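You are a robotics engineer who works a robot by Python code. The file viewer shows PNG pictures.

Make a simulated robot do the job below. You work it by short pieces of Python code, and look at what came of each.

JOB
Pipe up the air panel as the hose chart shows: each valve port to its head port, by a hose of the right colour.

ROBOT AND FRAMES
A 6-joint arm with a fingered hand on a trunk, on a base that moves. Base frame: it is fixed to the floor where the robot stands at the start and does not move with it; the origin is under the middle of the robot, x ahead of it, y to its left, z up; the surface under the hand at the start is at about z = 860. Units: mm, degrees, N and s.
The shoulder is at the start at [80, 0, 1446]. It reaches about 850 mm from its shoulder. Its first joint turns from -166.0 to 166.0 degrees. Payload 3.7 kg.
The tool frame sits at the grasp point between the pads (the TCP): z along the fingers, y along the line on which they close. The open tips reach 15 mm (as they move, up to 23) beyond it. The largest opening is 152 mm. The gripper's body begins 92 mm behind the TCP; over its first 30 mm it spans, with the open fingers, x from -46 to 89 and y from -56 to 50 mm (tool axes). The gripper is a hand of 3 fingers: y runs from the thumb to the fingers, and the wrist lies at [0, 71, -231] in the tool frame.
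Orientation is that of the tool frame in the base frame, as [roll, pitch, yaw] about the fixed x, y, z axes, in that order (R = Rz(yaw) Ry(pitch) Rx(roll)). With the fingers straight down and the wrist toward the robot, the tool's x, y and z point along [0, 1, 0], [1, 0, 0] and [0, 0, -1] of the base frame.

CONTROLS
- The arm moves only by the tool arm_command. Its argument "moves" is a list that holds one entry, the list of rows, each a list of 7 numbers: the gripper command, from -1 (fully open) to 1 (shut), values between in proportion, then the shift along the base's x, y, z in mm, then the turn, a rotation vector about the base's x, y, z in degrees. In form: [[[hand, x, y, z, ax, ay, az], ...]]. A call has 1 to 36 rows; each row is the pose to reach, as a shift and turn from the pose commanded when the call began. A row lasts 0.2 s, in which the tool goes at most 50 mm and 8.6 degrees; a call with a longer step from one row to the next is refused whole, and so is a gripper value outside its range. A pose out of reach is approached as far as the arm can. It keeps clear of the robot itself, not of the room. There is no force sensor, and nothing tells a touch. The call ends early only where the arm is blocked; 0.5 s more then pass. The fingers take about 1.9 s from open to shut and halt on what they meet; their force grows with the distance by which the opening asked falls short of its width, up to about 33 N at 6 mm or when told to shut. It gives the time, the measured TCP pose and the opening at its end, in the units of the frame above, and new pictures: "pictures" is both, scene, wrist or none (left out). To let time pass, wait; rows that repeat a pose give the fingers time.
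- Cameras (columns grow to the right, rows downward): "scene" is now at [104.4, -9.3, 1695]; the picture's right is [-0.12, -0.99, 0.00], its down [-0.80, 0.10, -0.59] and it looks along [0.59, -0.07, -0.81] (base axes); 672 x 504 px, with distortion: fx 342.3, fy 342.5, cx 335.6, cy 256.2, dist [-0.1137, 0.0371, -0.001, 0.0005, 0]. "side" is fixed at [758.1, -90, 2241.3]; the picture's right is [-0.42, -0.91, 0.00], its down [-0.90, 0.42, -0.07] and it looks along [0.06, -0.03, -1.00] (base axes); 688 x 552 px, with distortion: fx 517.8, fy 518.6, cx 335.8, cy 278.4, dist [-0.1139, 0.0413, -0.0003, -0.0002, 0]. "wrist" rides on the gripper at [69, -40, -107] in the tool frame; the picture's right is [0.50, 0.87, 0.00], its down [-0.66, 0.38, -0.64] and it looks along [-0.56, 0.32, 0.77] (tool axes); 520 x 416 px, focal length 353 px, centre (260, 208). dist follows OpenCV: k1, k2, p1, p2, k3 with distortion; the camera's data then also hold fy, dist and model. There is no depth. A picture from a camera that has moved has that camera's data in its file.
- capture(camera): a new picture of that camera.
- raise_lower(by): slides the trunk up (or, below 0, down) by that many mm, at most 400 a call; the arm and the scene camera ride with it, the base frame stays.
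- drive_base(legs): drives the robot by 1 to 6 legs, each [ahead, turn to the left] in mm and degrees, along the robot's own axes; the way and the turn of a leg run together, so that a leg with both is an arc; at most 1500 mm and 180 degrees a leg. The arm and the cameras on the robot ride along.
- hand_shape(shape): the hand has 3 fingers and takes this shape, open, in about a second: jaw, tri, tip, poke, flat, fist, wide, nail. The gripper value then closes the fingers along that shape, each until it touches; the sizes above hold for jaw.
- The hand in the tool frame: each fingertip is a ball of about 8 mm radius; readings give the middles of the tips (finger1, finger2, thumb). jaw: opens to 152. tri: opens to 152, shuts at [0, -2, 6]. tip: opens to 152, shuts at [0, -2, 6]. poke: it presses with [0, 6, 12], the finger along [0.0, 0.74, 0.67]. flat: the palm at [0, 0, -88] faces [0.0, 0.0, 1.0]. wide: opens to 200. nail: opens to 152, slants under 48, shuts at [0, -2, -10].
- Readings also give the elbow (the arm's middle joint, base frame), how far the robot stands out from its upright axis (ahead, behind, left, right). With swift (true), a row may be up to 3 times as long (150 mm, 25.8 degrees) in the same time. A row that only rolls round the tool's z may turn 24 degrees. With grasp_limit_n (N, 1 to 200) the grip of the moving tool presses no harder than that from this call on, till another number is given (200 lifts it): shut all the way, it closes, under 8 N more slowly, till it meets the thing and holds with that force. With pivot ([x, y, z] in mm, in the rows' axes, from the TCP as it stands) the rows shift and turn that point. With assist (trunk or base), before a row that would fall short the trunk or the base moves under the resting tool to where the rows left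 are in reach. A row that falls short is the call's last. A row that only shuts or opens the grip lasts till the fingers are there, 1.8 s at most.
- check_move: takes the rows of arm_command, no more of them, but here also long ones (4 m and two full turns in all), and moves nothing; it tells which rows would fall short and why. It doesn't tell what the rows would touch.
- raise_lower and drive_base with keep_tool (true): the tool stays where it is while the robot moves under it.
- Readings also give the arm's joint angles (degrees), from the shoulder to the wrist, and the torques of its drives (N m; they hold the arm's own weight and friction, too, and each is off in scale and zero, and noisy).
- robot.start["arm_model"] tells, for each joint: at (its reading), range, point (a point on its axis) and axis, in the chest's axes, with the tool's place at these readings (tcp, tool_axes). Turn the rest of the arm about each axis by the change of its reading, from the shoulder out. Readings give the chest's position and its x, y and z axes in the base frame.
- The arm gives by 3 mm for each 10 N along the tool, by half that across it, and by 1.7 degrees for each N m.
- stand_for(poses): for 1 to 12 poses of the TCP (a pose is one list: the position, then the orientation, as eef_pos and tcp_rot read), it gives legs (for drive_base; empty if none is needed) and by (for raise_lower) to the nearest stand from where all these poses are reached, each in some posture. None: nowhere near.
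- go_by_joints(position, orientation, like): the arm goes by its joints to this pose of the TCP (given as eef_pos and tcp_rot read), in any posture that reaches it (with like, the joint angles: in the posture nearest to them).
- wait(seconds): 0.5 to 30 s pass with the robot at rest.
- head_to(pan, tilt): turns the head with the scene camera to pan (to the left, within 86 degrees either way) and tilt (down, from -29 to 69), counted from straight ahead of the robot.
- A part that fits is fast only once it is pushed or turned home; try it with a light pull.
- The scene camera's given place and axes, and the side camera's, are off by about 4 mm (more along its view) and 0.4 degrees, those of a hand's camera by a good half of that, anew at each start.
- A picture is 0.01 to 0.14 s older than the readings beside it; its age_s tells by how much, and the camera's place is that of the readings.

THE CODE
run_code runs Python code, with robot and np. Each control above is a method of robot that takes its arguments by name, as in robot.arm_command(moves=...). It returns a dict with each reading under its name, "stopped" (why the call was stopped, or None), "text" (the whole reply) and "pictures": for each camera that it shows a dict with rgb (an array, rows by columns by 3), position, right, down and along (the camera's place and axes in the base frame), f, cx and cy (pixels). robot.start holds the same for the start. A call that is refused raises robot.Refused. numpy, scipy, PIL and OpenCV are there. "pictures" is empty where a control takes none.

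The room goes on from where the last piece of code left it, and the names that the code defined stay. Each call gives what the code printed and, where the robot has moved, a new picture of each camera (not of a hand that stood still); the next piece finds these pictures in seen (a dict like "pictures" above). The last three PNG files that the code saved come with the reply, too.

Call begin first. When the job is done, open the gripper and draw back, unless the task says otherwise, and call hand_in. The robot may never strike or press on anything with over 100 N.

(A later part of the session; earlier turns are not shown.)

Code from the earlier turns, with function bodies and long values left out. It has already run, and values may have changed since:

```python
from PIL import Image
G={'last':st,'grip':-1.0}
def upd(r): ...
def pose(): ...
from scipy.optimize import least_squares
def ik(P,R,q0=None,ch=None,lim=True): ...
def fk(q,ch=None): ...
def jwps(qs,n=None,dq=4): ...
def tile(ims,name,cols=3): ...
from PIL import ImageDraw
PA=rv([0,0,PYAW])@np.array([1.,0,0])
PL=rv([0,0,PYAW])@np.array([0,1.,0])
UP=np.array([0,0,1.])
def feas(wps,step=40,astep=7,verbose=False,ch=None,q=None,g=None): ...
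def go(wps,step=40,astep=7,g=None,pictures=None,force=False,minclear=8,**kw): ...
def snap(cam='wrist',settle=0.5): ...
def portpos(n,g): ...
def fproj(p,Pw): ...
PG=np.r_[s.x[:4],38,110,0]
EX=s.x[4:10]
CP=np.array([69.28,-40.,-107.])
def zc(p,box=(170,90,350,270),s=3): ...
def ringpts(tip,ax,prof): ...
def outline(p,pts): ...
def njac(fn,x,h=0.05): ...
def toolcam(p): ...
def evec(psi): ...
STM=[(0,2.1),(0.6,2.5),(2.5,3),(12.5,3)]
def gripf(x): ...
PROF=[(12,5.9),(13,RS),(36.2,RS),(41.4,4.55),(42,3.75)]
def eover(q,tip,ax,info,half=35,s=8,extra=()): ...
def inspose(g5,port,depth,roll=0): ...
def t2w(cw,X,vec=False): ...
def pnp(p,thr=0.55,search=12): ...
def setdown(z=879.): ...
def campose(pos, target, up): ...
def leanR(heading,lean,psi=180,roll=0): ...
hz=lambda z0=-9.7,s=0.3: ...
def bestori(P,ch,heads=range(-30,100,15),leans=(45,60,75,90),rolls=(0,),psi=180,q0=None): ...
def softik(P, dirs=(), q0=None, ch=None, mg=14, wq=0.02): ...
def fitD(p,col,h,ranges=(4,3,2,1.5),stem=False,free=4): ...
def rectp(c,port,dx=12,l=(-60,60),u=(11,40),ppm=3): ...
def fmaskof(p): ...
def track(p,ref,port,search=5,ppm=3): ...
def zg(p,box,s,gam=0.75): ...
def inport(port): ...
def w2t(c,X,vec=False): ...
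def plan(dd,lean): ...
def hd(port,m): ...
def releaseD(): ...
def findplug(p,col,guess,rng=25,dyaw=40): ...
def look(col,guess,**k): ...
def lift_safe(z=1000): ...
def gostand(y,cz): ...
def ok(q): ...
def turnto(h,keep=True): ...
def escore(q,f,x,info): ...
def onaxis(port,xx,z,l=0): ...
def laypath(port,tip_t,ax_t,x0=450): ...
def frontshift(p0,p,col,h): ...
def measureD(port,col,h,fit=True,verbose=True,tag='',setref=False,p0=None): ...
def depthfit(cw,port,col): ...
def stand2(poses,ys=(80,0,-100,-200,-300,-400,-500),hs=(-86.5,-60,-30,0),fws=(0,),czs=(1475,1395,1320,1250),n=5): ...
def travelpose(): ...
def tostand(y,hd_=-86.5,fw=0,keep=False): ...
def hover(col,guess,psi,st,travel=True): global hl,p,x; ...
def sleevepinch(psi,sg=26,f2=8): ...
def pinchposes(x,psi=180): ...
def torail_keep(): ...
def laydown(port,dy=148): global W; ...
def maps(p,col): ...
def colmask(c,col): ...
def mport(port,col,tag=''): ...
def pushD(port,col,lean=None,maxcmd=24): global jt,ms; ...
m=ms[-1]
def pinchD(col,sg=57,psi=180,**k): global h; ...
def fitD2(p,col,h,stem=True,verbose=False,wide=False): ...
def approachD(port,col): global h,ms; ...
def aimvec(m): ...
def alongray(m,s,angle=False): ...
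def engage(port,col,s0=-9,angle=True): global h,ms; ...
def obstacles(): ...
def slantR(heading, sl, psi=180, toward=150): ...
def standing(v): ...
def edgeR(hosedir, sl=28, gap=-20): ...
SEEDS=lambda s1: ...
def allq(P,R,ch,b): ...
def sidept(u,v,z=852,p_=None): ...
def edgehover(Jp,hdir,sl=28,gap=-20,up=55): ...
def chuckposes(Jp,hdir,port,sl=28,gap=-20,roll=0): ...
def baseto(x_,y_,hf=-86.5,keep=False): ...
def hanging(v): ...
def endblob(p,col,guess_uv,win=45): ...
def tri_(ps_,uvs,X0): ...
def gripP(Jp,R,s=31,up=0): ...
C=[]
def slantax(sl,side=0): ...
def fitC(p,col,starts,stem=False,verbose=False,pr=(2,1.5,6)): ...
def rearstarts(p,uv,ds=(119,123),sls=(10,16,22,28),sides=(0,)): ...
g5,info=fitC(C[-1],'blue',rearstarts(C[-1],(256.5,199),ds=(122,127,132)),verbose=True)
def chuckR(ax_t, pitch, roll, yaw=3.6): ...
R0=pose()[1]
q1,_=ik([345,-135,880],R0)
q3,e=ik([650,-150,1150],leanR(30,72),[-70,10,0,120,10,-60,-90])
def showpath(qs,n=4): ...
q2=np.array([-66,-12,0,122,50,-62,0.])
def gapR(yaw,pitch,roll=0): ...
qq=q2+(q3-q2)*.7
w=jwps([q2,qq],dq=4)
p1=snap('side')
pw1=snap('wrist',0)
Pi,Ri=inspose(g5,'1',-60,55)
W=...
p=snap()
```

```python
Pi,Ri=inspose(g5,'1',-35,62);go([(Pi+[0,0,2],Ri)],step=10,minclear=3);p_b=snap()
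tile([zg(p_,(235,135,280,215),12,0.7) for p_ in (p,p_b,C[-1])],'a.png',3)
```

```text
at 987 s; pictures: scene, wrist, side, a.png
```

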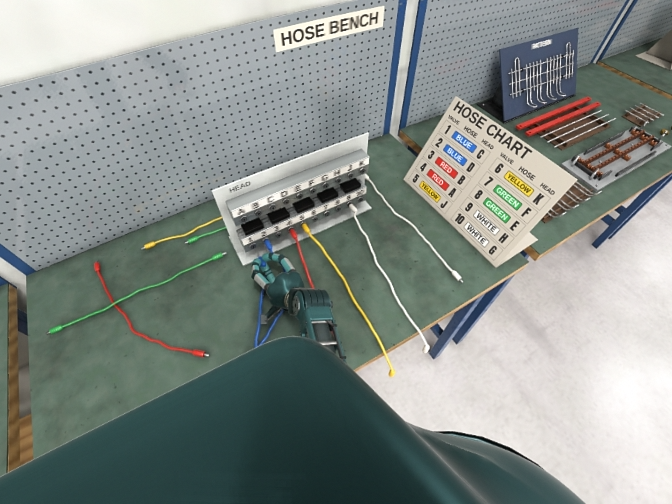

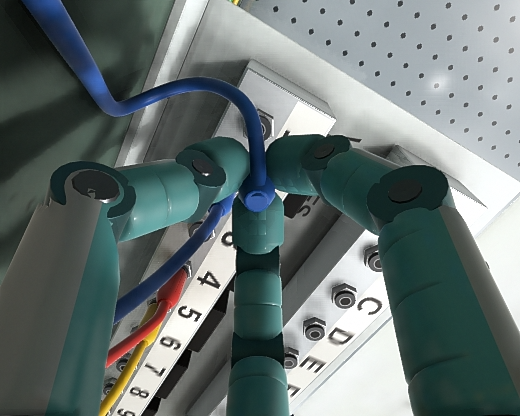

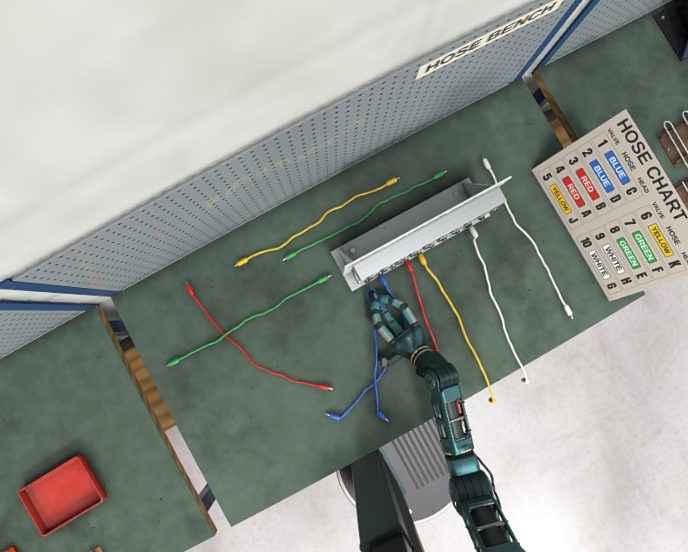

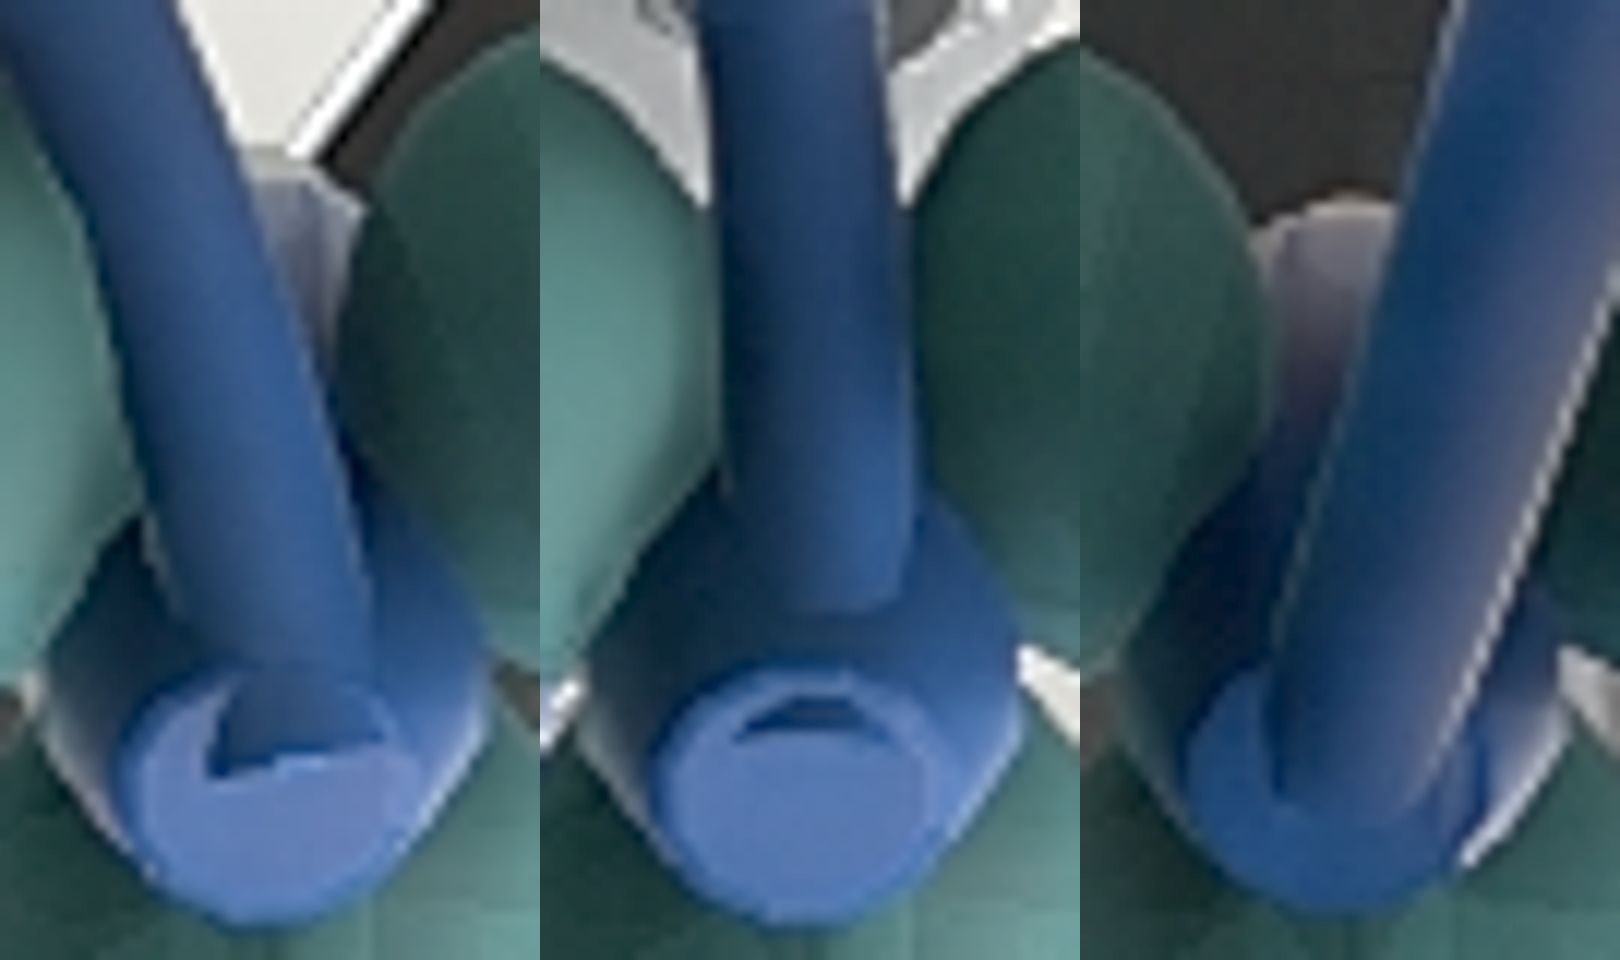

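```python
import inspect
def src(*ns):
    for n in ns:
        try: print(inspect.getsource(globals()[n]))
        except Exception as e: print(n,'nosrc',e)
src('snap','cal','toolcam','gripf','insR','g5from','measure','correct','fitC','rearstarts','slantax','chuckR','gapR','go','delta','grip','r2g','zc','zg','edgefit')
```

```text
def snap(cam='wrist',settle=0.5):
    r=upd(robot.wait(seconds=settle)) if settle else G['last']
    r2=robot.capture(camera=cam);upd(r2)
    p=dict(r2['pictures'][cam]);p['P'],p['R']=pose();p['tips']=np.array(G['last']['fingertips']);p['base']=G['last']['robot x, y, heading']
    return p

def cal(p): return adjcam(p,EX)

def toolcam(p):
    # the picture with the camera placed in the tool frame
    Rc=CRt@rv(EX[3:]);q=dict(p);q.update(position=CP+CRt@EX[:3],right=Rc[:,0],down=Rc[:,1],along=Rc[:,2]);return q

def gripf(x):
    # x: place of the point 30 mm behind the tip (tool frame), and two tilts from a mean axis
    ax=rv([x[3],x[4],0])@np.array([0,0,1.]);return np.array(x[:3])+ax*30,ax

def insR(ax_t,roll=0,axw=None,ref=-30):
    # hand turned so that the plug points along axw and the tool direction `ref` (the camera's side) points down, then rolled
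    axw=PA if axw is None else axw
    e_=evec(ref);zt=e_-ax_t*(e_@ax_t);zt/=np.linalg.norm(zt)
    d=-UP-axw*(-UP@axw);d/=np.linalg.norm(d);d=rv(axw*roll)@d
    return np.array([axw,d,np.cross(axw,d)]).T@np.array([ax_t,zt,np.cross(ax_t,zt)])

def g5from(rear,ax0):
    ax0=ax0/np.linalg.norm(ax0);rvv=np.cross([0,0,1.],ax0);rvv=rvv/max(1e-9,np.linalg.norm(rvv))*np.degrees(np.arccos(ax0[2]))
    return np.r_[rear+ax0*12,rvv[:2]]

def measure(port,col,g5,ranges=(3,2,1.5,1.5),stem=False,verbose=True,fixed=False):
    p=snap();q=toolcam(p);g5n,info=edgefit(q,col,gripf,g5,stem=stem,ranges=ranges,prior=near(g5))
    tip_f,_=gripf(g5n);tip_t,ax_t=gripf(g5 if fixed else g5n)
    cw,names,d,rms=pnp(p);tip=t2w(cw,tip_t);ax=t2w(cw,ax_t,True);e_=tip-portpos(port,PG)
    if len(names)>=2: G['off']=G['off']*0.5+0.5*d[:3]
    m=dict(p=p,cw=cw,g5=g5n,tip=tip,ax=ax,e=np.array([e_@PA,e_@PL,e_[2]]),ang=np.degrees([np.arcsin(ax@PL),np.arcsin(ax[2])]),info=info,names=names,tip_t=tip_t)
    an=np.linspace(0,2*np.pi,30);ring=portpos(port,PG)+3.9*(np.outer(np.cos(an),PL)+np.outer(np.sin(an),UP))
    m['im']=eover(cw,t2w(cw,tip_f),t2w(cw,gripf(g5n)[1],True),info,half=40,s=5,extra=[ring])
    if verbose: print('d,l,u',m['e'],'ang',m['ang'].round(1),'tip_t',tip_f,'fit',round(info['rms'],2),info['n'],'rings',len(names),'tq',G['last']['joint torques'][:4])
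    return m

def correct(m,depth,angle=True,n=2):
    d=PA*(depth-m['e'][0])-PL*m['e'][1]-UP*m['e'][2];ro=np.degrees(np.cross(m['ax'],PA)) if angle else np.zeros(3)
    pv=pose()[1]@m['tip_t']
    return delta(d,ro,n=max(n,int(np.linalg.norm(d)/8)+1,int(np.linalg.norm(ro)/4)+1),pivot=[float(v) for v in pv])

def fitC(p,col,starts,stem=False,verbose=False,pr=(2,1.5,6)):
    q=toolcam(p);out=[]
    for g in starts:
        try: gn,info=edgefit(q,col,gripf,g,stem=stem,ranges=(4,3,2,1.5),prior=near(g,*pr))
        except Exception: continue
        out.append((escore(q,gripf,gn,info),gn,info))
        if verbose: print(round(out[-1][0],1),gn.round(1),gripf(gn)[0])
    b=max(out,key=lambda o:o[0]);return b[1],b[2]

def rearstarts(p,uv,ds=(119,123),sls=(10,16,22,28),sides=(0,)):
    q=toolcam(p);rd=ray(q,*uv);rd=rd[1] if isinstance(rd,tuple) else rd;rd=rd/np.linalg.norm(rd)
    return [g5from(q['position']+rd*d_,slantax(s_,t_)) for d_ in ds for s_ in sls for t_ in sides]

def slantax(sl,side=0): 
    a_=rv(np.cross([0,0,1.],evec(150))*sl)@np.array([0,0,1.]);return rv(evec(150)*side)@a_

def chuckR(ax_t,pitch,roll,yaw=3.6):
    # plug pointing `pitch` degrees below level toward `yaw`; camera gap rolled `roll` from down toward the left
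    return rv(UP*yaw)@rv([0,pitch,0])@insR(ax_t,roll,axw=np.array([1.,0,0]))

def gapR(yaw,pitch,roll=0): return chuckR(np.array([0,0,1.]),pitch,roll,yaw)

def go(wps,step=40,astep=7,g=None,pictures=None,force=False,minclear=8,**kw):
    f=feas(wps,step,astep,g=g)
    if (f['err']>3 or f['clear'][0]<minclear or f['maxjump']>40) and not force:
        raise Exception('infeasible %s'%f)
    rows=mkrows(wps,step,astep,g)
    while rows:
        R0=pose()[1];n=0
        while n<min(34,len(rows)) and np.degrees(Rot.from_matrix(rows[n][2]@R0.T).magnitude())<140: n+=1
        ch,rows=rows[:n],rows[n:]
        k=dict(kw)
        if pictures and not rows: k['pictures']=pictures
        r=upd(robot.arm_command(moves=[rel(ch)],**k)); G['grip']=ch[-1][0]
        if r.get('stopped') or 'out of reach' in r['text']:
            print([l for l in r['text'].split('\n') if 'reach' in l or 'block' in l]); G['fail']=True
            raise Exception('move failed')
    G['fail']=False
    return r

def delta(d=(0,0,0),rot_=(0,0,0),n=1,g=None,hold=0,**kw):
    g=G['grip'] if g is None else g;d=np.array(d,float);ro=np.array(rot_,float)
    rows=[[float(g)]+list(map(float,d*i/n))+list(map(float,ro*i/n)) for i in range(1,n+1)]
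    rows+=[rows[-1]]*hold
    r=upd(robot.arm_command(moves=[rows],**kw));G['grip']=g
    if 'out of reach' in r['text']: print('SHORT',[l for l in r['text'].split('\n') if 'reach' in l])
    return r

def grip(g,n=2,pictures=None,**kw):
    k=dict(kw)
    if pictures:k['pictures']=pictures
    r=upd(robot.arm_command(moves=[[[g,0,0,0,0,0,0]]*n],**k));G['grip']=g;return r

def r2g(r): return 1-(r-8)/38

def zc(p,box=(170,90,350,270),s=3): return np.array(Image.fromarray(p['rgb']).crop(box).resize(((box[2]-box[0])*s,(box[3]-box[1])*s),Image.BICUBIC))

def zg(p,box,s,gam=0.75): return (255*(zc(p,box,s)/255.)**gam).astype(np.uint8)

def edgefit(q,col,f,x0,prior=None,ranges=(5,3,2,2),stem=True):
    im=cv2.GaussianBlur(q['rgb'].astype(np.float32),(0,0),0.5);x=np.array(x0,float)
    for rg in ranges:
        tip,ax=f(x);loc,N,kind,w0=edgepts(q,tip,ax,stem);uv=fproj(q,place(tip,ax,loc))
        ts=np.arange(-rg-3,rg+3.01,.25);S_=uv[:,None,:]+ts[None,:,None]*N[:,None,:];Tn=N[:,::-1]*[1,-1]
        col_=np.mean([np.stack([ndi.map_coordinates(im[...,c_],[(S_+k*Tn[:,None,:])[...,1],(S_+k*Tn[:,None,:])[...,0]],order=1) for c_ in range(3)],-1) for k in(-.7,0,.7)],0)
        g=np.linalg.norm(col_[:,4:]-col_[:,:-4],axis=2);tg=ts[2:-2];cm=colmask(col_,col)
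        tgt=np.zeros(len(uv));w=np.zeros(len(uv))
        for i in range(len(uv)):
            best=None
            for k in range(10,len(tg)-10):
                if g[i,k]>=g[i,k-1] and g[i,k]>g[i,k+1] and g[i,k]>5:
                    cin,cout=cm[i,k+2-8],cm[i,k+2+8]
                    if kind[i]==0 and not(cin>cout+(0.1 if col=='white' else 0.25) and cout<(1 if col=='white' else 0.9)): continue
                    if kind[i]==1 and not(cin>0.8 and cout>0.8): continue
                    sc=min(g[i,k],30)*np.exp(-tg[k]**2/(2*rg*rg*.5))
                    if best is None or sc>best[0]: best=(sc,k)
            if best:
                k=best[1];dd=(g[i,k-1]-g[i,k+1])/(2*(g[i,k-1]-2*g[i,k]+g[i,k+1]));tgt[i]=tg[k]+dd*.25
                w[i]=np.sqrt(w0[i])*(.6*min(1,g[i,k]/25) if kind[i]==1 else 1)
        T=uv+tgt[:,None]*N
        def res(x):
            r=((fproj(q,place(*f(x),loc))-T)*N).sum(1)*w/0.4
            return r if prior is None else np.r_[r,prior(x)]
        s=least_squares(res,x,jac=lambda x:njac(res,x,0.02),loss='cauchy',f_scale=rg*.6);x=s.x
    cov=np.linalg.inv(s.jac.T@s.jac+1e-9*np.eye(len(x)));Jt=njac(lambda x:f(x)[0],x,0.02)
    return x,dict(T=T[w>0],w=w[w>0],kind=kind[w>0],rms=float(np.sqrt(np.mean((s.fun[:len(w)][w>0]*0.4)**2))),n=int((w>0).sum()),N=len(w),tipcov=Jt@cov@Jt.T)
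at 987 s; pictures: none, as the robot has not moved
```

```python
p=snap();ps=snap('side',0);pc=snap('scene',0)
Image.fromarray(zg(p,(190,110,330,250),6)).save('/tmp/a.png')
Image.fromarray(zg(p,(0,0,520,416),2)).save('/tmp/b.png')
Image.fromarray(zg(ps,(250,200,560,470),3)).save('/tmp/c.png')
print(g5,gripf(g5),pose())
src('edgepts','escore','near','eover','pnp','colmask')
```

```text
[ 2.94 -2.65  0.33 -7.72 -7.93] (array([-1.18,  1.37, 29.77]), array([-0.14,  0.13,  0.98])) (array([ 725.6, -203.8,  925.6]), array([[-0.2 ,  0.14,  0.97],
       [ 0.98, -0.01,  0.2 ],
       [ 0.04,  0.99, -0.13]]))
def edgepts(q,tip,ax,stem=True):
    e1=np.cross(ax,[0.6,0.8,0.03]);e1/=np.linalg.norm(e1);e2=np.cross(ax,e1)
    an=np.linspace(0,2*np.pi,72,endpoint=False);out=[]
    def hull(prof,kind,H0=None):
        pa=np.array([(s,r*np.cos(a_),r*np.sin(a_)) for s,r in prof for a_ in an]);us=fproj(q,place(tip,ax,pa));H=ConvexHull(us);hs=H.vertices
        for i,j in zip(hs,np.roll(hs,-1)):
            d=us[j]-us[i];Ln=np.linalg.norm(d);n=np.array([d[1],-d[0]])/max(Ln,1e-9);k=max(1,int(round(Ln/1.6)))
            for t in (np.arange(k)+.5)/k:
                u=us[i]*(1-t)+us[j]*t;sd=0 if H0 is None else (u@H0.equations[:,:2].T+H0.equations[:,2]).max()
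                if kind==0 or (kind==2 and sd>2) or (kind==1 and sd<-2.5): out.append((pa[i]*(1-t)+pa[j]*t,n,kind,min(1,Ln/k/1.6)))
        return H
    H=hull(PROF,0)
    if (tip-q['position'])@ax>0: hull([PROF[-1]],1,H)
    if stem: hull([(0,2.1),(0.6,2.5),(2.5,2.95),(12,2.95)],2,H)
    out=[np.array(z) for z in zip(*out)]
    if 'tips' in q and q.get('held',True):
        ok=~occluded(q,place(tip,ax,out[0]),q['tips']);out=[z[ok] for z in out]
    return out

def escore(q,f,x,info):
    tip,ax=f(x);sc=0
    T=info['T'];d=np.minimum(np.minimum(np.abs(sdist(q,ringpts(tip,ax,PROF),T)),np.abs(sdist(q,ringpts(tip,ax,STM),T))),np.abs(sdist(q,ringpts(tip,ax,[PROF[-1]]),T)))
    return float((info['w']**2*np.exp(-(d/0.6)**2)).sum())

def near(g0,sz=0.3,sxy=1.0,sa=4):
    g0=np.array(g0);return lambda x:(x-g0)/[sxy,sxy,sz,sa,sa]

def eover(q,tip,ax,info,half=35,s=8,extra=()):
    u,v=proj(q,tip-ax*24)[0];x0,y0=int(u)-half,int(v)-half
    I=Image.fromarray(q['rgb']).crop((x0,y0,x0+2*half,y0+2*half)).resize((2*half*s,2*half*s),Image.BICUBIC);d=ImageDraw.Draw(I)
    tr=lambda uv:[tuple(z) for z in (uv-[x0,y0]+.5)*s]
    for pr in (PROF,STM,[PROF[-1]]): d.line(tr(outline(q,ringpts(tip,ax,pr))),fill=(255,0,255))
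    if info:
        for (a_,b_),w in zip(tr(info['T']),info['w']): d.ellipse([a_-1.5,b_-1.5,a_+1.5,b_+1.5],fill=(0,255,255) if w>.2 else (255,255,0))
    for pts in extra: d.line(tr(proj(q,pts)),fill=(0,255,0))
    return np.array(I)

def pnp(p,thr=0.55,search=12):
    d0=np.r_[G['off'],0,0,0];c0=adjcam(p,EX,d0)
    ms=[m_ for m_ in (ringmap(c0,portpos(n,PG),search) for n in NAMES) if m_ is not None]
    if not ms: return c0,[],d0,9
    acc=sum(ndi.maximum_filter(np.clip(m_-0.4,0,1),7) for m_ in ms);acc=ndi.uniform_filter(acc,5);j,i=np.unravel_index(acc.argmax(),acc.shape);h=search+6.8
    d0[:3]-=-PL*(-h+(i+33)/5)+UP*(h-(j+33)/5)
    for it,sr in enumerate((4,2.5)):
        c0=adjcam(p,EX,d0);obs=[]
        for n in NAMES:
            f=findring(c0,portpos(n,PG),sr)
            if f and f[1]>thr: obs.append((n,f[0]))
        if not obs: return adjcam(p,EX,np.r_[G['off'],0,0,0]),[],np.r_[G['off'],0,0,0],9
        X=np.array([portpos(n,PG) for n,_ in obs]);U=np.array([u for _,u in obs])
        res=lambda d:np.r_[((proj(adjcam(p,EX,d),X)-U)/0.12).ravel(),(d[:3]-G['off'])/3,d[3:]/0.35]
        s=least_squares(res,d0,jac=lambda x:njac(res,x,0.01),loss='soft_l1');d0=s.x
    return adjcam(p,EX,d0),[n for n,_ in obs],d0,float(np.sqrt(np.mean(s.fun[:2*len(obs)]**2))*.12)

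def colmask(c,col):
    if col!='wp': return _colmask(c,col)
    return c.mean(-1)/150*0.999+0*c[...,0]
at 987 s; pictures: scene, wrist, side, a.png, b.png, c.png
```

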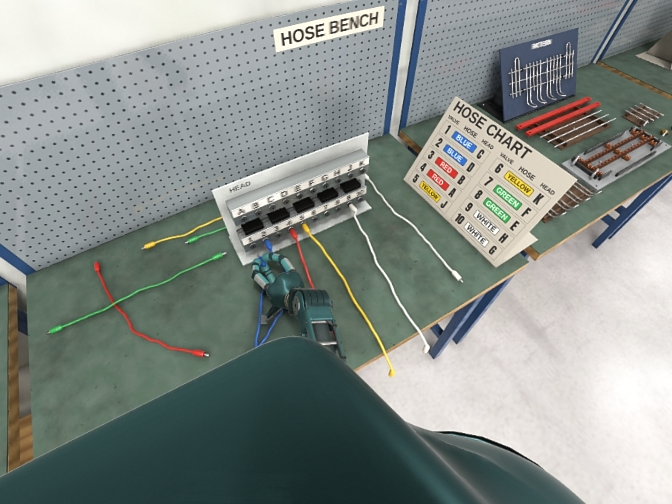

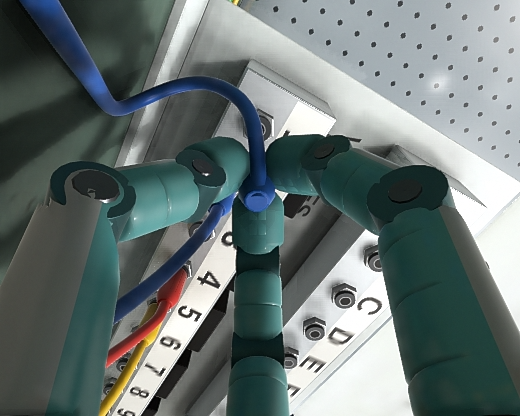

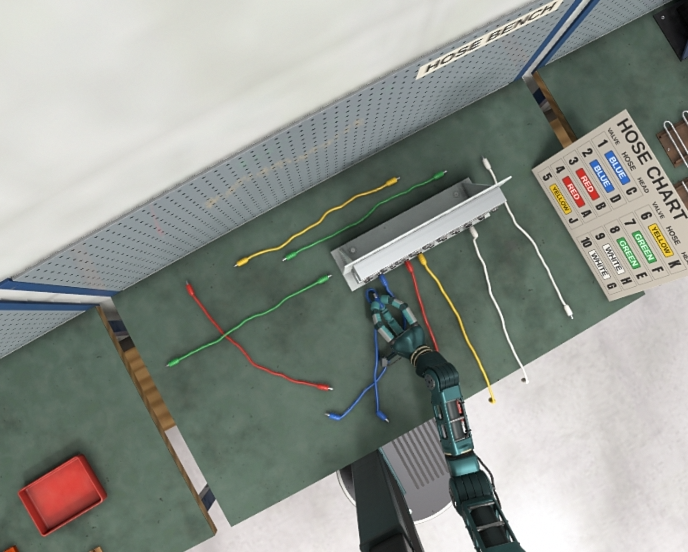

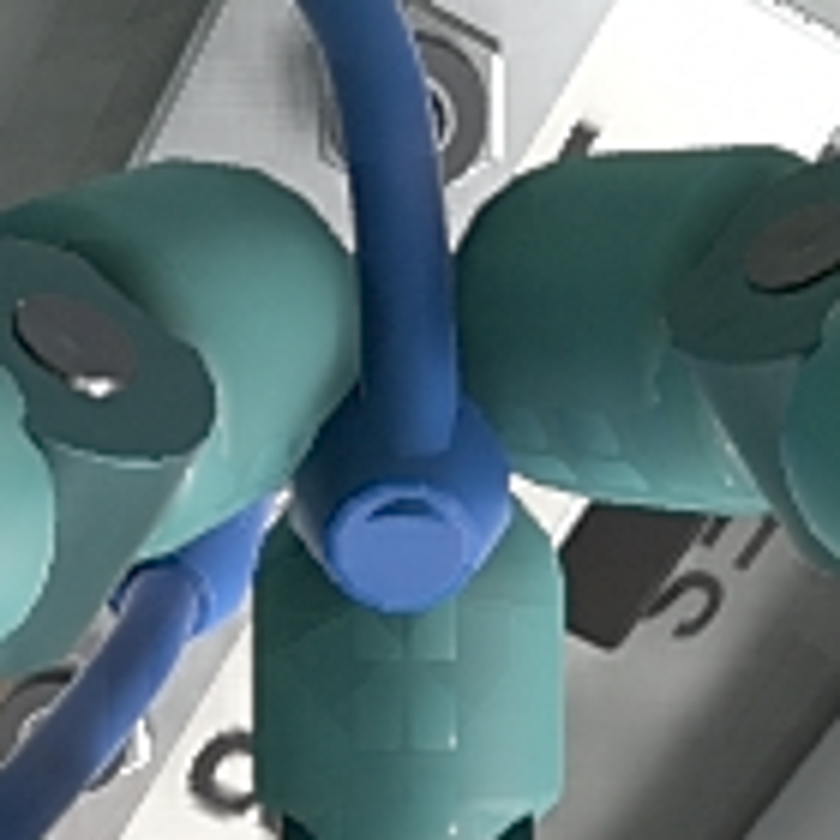

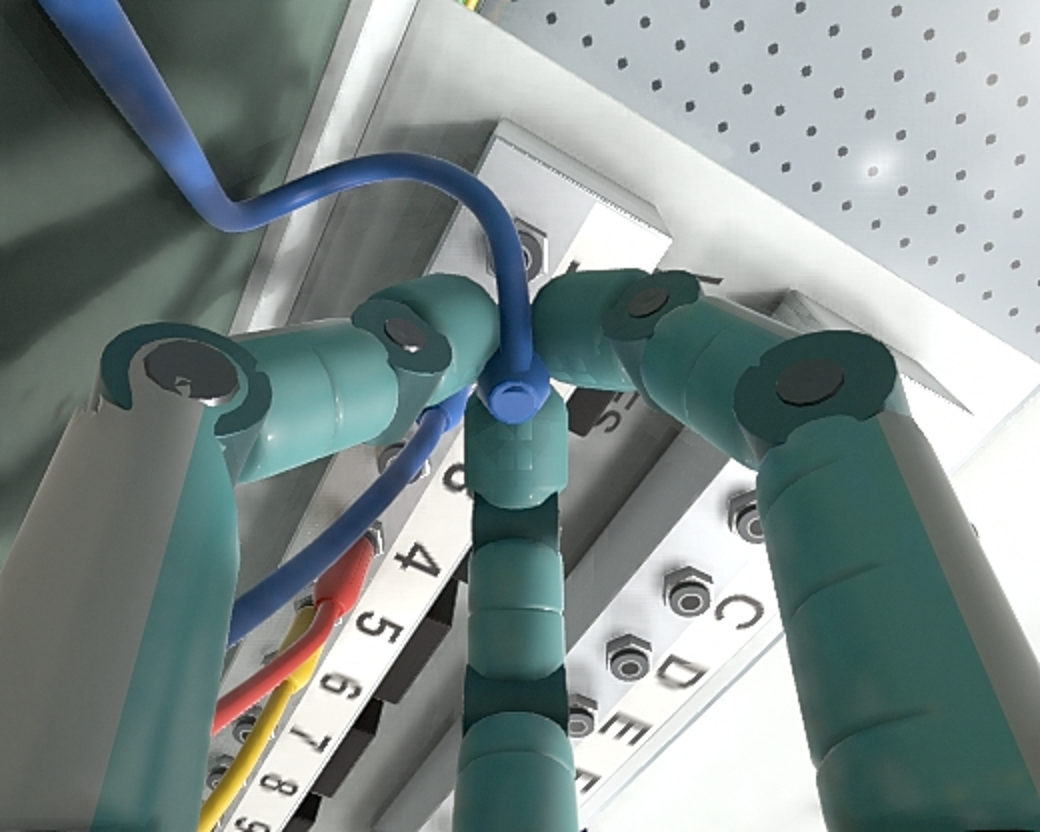

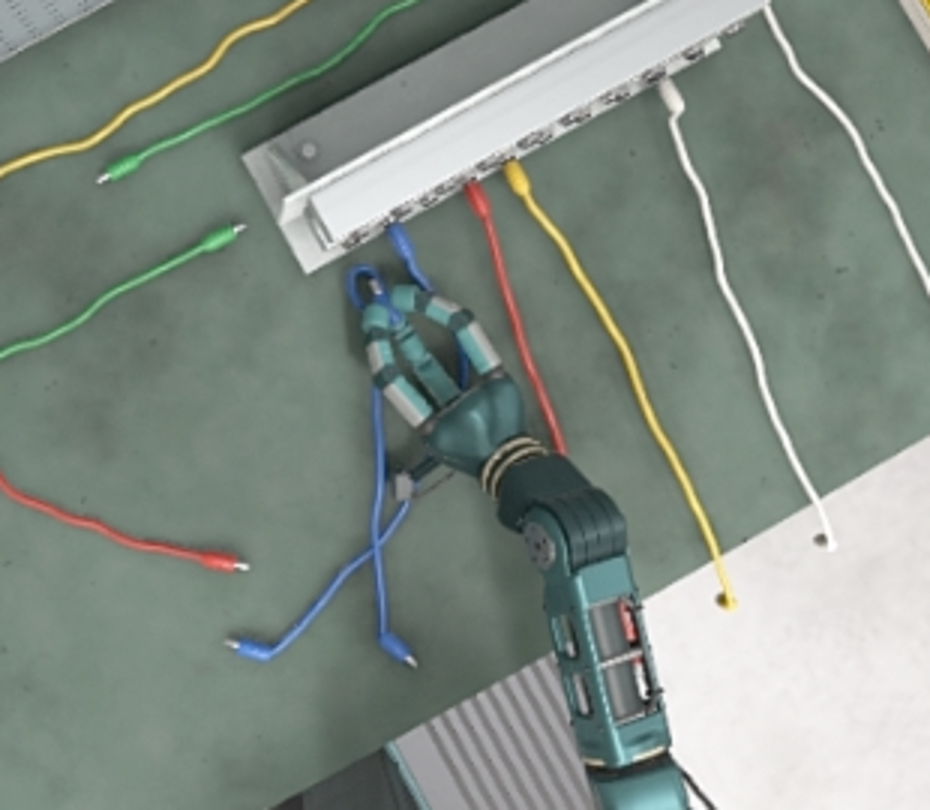

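```python
P0_,R0_=pose()
go([(P0_-PA*30+UP*70,R0_)])
p1=snap()
go([(P0_-PA*110+UP*70,R0_)])
p2=snap()
Image.fromarray(np.hstack([p1['rgb'],p2['rgb']])).save('/tmp/a.png')
Image.fromarray(np.hstack([zg(p1,(220,130,300,230),7),zg(p2,(220,130,300,230),7)])).save('/tmp/b.png')
```

```text
at 990 s; pictures: scene, wrist, side, a.png, b.png
```

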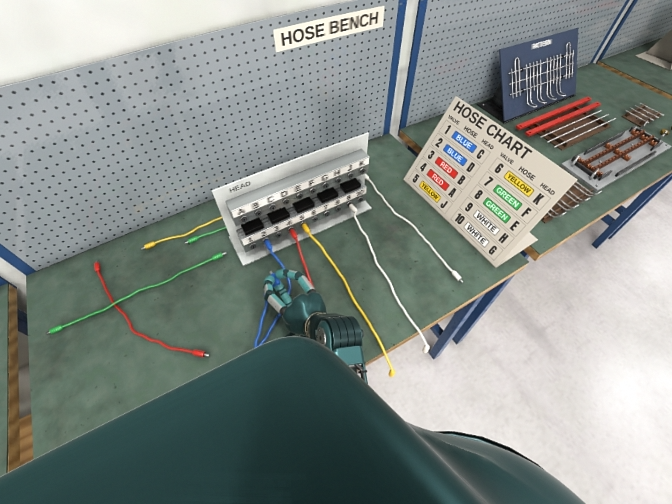

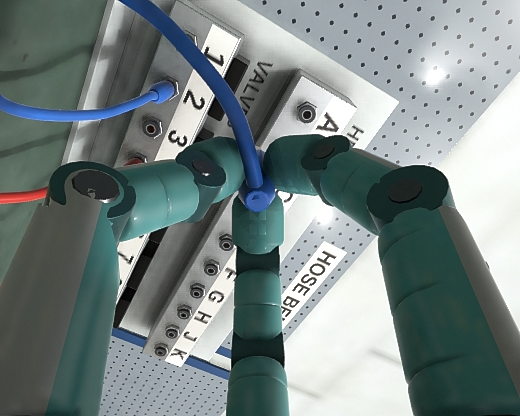

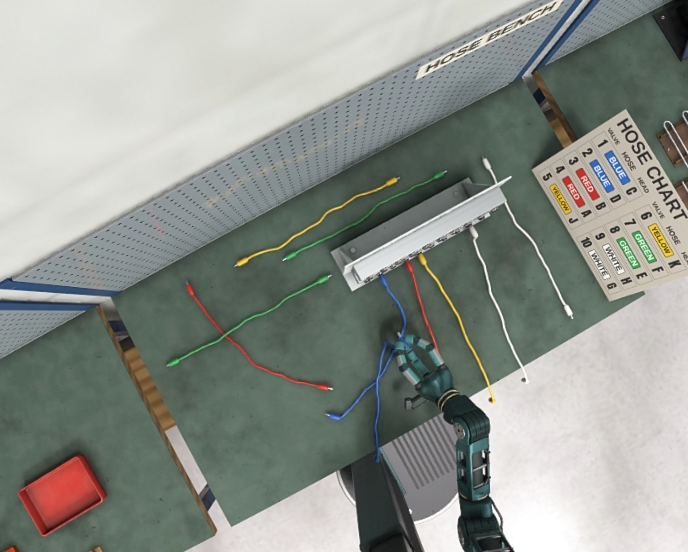

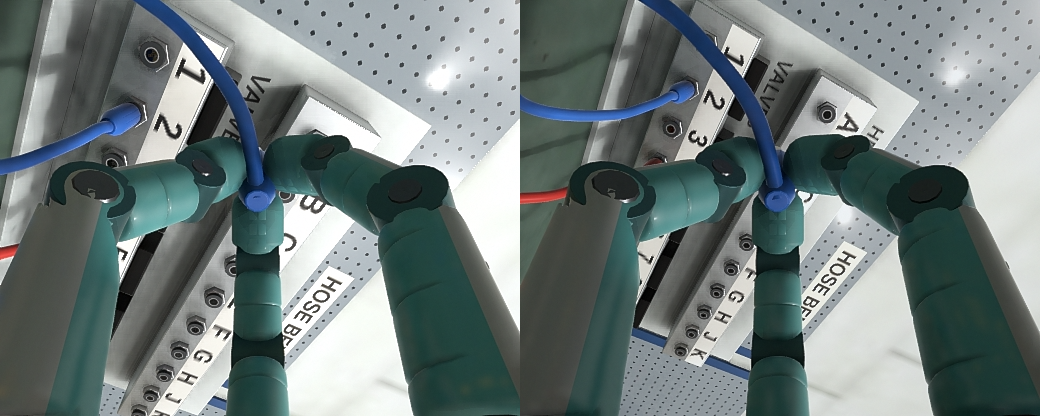

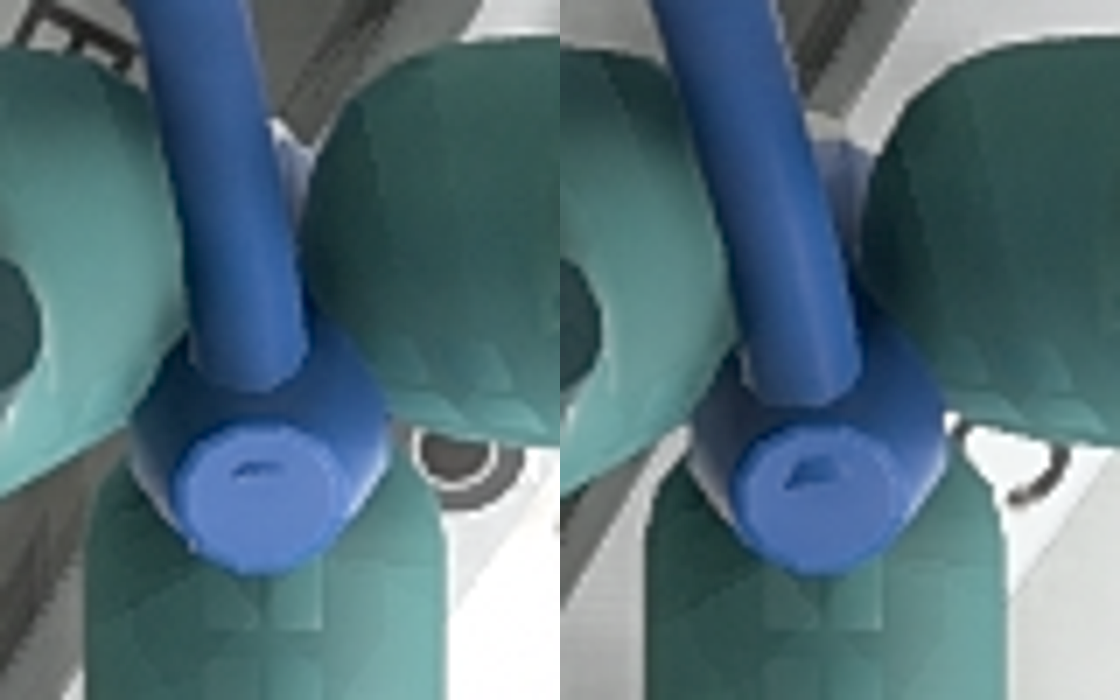

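```python
go([(P0_-PA*60+UP*60,R0_),(P0_-PA*0+UP*40,R0_)],step=20)
p3=snap()
Image.fromarray(np.hstack([zg(p3,(220,130,300,230),7),zg(p2,(220,130,300,230),7)])).save('/tmp/b.png')
```

```text
at 994 s; pictures: scene, wrist, side, b.png
```

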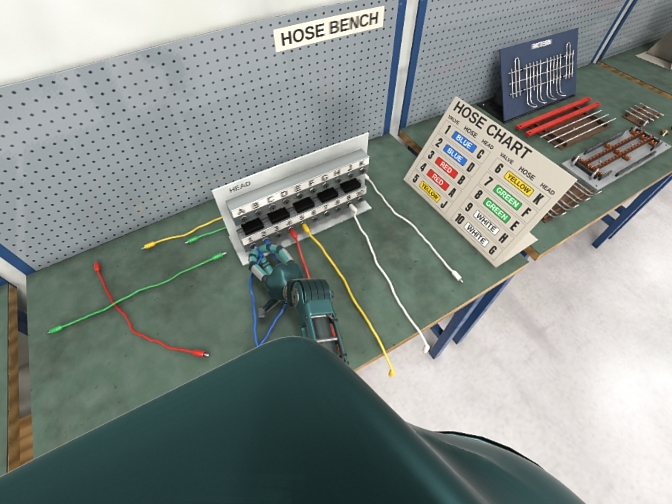

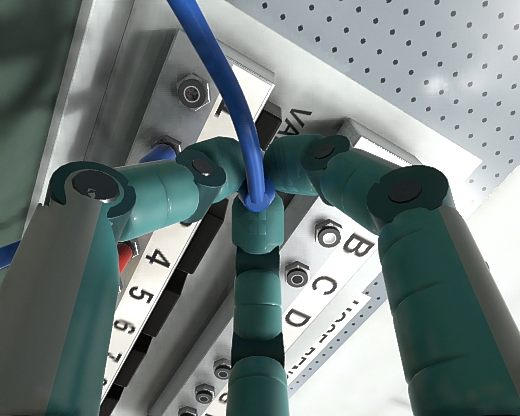

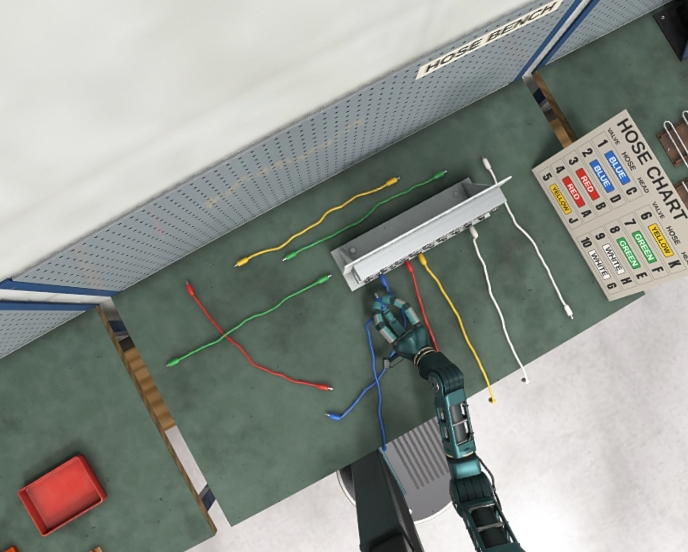

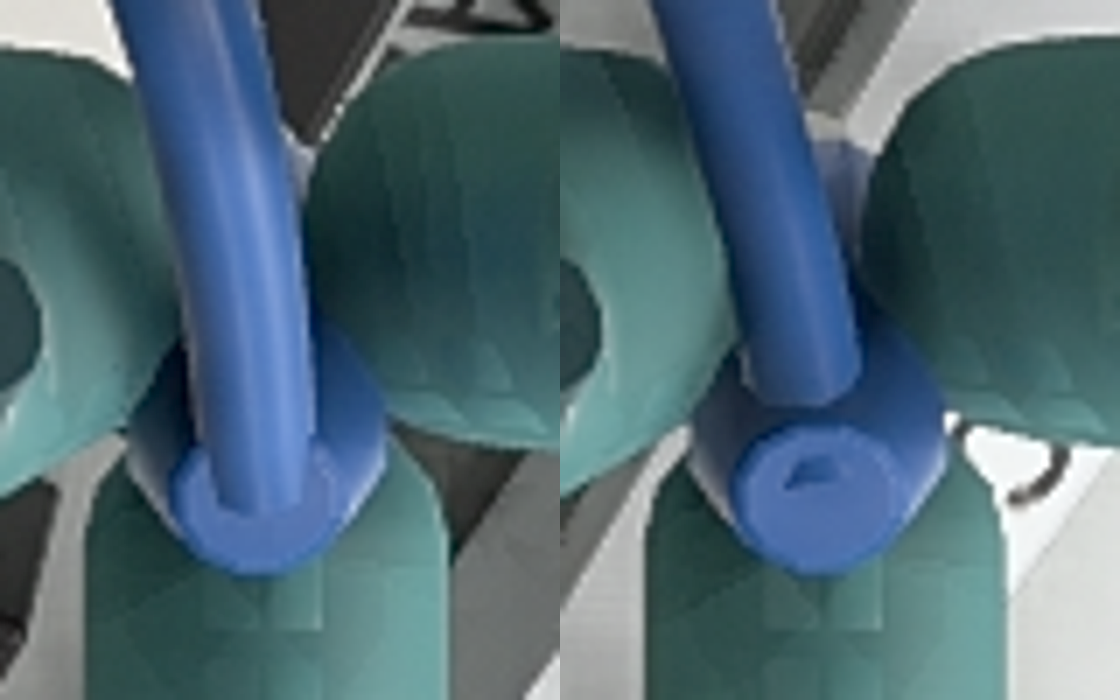

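```python
print(PROF,STM,CP,EX)
st=rearstarts(p2,(257.0,201.3),ds=(117,121),sls=(6,10,14,18),sides=(0,))
gA,iA=fitC(p2,'blue',st,stem=True,verbose=True)
q=toolcam(p2)
def ovl(p,g,box=(225,135,295,220),s=9):
    q=toolcam(p);tip,ax=gripf(g)
    I=Image.fromarray(zg(p,box,s));d=ImageDraw.Draw(I)
    tr=lambda uv:[tuple(z) for z in (uv-[box[0],box[1]]+.5)*s]
    for pr in (PROF,STM,[PROF[-1]]): d.line(tr(outline(q,ringpts(tip,ax,pr))),fill=(255,0,255))
    return np.array(I)
Image.fromarray(np.hstack([ovl(p2,gA),ovl(p2,g5)])).save('/tmp/b.png')
print(gA,gripf(gA))
```

```text
[(12, 5.9), (13, 6.88), (36.2, 6.88), (41.4, 4.55), (42, 3.75)] [(0, 2.1), (0.6, 2.5), (2.5, 3), (12.5, 3)] [  69.28  -40.   -107.  ] [-0.32 -1.25  0.13  0.31  0.24  0.07]
34.2 [ 4.6 -4.7 -2.5  0.2 -9.2] [-0.15 -4.79 27.13]
34.7 [ 4.6 -4.6 -2.4  0.1 -9.1] [-0.15 -4.71 27.18]
33.7 [ 4.1 -4.3 -1.7 -0.5 -9.3] [-0.75 -3.97 27.89]
35.6 [  3.6  -4.3  -1.7  -0.1 -11.4] [-2.3  -4.28 27.66]
32.5 [ 4.1 -4.2 -1.7 -0.5 -8.9] [-0.5  -3.99 27.95]
33.0 [ 4.2 -4.3 -1.8 -0.3 -9. ] [-0.46 -4.18 27.78]
32.9 [ 4.2 -4.3 -1.8 -0.3 -9. ] [-0.45 -4.15 27.79]
30.4 [  2.6  -3.6  -0.3  -1.2 -11.6] [-3.49 -2.97 29.06]
[  3.62  -4.32  -1.75  -0.08 -11.37] (array([-2.3 , -4.28, 27.66]), array([-0.2 ,  0.  ,  0.98]))
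at 994 s; pictures: b.png
```

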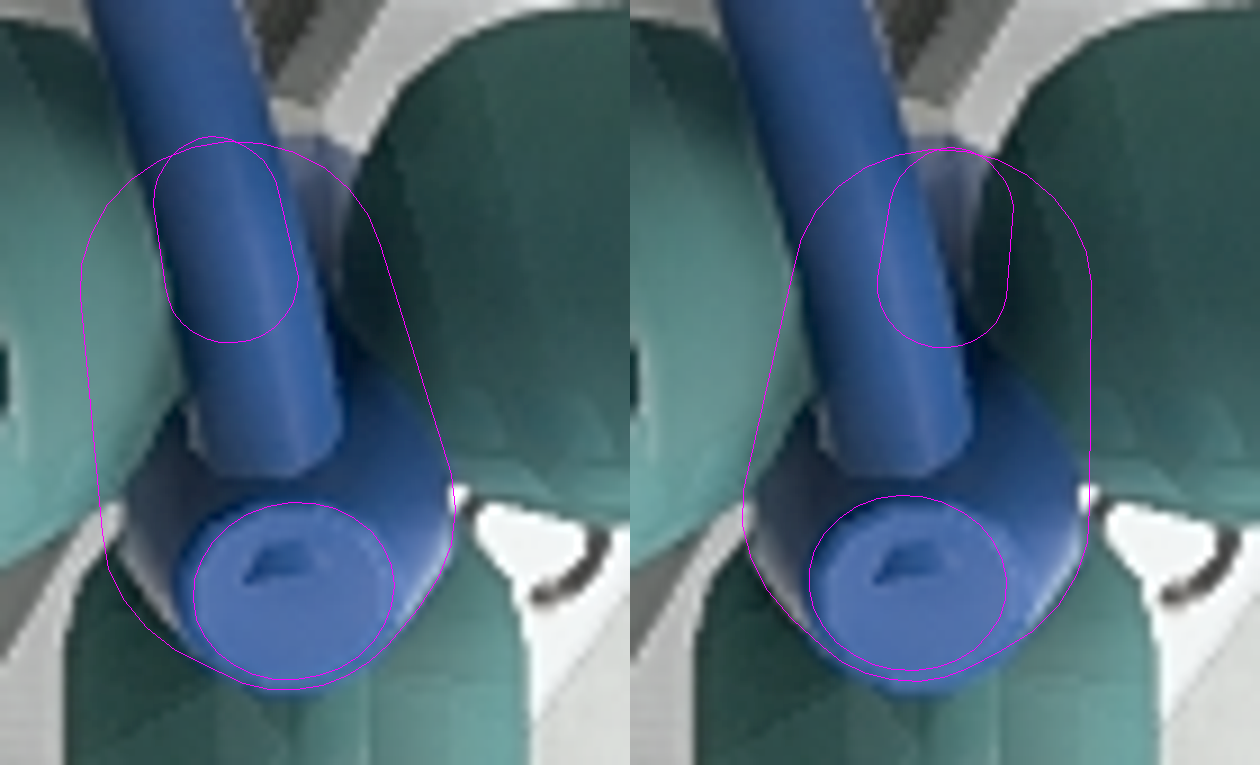

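```python
def circum(T):
    a_,b_,c_=T;u=b_-a_;v=c_-a_;n_=np.cross(u,v)
    return a_+(np.cross(n_,u)*(v@v)+np.cross(v,n_)*(u@u))/(2*n_@n_)
def feats(q,g):
    tip,ax=gripf(g)
    def ext(pr):
        uv=fproj(q,ringpts(tip,ax,pr));return uv
    r=ext([PROF[3],PROF[4]]);s=ext([PROF[0],PROF[1]]);t=ext([STM[0],STM[1],STM[2]]);w=ext([PROF[2]])
    return dict(rl=r[:,0].min(),rr=r[:,0].max(),rt=r[:,1].min(),rb=r[:,1].max(),st=s[:,1].min(),tt=t[:,1].min(),tx=fproj(q,[tip])[0,0],wl=w[:,0].min(),wr=w[:,0].max())
def manfit(p,obs,g0,sc=0.7):
    q=toolcam(p);cc=circum(p['tips'])
    def res(g):
        F=feats(q,g);tip,ax=gripf(g);d=cc-tip;d=d-ax*(d@ax)
        return np.r_[[(F[k]-v[0])/v[1] for k,v in obs.items()],d/sc]
    s=least_squares(res,g0,jac=lambda x:njac(res,x,0.05));J=s.jac;cov=np.linalg.inv(J.T@J);Jt=njac(lambda x:gripf(x)[0],s.x,0.02)
    print('cc',cc,'res',s.fun.round(1),'tip',gripf(s.x),'sd',np.sqrt(np.diag(Jt@cov@Jt.T)).round(2),np.sqrt(np.diag(cov))[3:].round(1))
    return s.x
X_=lambda x:225+x/9-.5;Y_=lambda y:135+y/9-.5
obs=dict(rl=(X_(175),.3),rr=(X_(412),.4),rt=(Y_(497),.5),rb=(Y_(695),.3),st=(Y_(132),.3),tt=(Y_(102),.7),tx=(256.8,.6),wl=(X_(120),.7),wr=(X_(455),.7))
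gM=manfit(p2,obs,g5);gM2=manfit(p2,obs,g5,sc=10)
print(gM,gM2)
Image.fromarray(np.hstack([ovl(p2,gM),ovl(p2,gM2)])).save('/tmp/b.png')
```

```text
cc [-0.3   0.46  5.19] res [ 0.9 -1.6  1.  -0.8  0.3  0.7  0.1  0.7  0.6 -1.1  2.5 -0.2] tip (array([-1.83, -0.12, 33.76]), array([-0.08,  0.04,  1.  ])) sd [0.38 0.32 0.76] [0.4 0.5]
cc [-0.3   0.46  5.19] res [ 0.2 -0.9  0.3 -0.1 -0.5  0.8 -0.2  0.2  1.1 -0.2  0.2 -0. ] tip (array([-1.08, -0.64, 32.03]), array([-0.09,  0.05,  0.99])) sd [0.47 0.35 1.  ] [0.4 0.5]
[ 0.57 -1.38  3.88 -2.4  -4.59] [ 1.65 -2.01  2.18 -2.62 -5.22]
at 994 s; pictures: b.png
```

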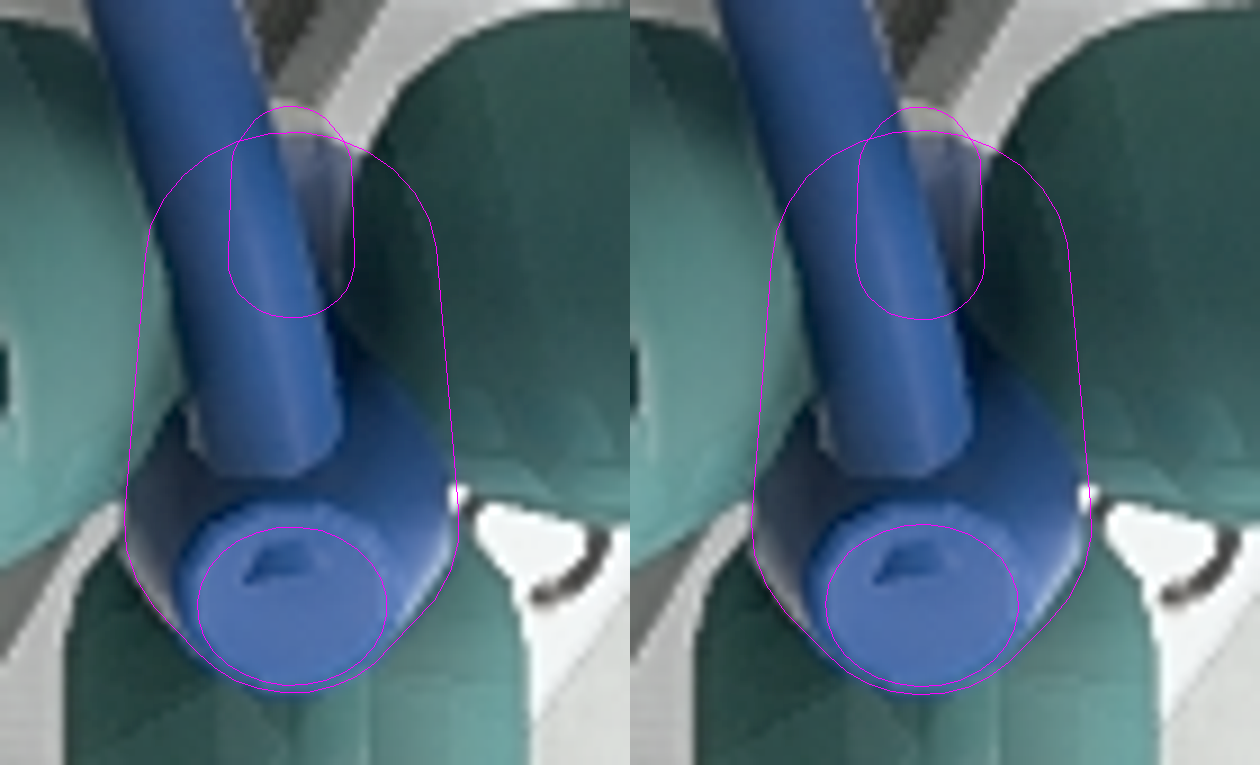

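```python
g5=(gM+gM2)/2
def mfix(port,g5,verbose=True):
    p=snap();tip_t,ax_t=gripf(g5)
    cw,names,d,rms=pnp(p);tip=t2w(cw,tip_t);ax=t2w(cw,ax_t,True);e_=tip-portpos(port,PG)
    if len(names)>=2: G['off']=G['off']*0.5+0.5*d[:3]
    m=dict(p=p,cw=cw,g5=g5,tip=tip,ax=ax,e=np.array([e_@PA,e_@PL,e_[2]]),ang=np.degrees([np.arcsin(ax@PL),np.arcsin(ax[2])]),names=names,tip_t=tip_t,d=d)
    an=np.linspace(0,2*np.pi,30);ring=portpos(port,PG)+3.9*(np.outer(np.cos(an),PL)+np.outer(np.sin(an),UP))
    m['im']=eover(cw,tip,ax,None,half=45,s=5,extra=[ring])
    if verbose: print('d,l,u',m['e'],'ang',m['ang'].round(1),'rings',names,'rms %.2f'%rms,'off',d.round(1),'tq',G['last']['joint torques'][:4])
    return m
Pn,Rn=inspose(g5,'1',-30,62);Pn2,_=inspose(g5,'1',-15,62)
print(feas([(Pn,Rn),(Pn2,Rn),inspose(g5,'1',14,62)],40,7))
go([(Pn-G['off'],Rn),(Pn2-G['off'],Rn)],step=15)
m=mfix('1',g5)
Image.fromarray(m['im']).save('/tmp/a.png')
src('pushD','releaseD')
```

```text
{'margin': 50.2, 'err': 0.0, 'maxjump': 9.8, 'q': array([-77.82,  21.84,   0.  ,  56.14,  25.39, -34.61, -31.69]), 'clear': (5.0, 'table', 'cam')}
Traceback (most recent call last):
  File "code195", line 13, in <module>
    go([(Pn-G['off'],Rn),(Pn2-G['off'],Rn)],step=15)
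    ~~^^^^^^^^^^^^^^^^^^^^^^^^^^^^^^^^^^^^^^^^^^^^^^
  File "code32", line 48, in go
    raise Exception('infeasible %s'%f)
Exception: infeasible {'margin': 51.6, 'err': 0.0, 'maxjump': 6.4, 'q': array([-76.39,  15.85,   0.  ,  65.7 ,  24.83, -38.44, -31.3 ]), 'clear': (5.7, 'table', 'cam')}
at 994 s; pictures: none, as the robot has not moved
```

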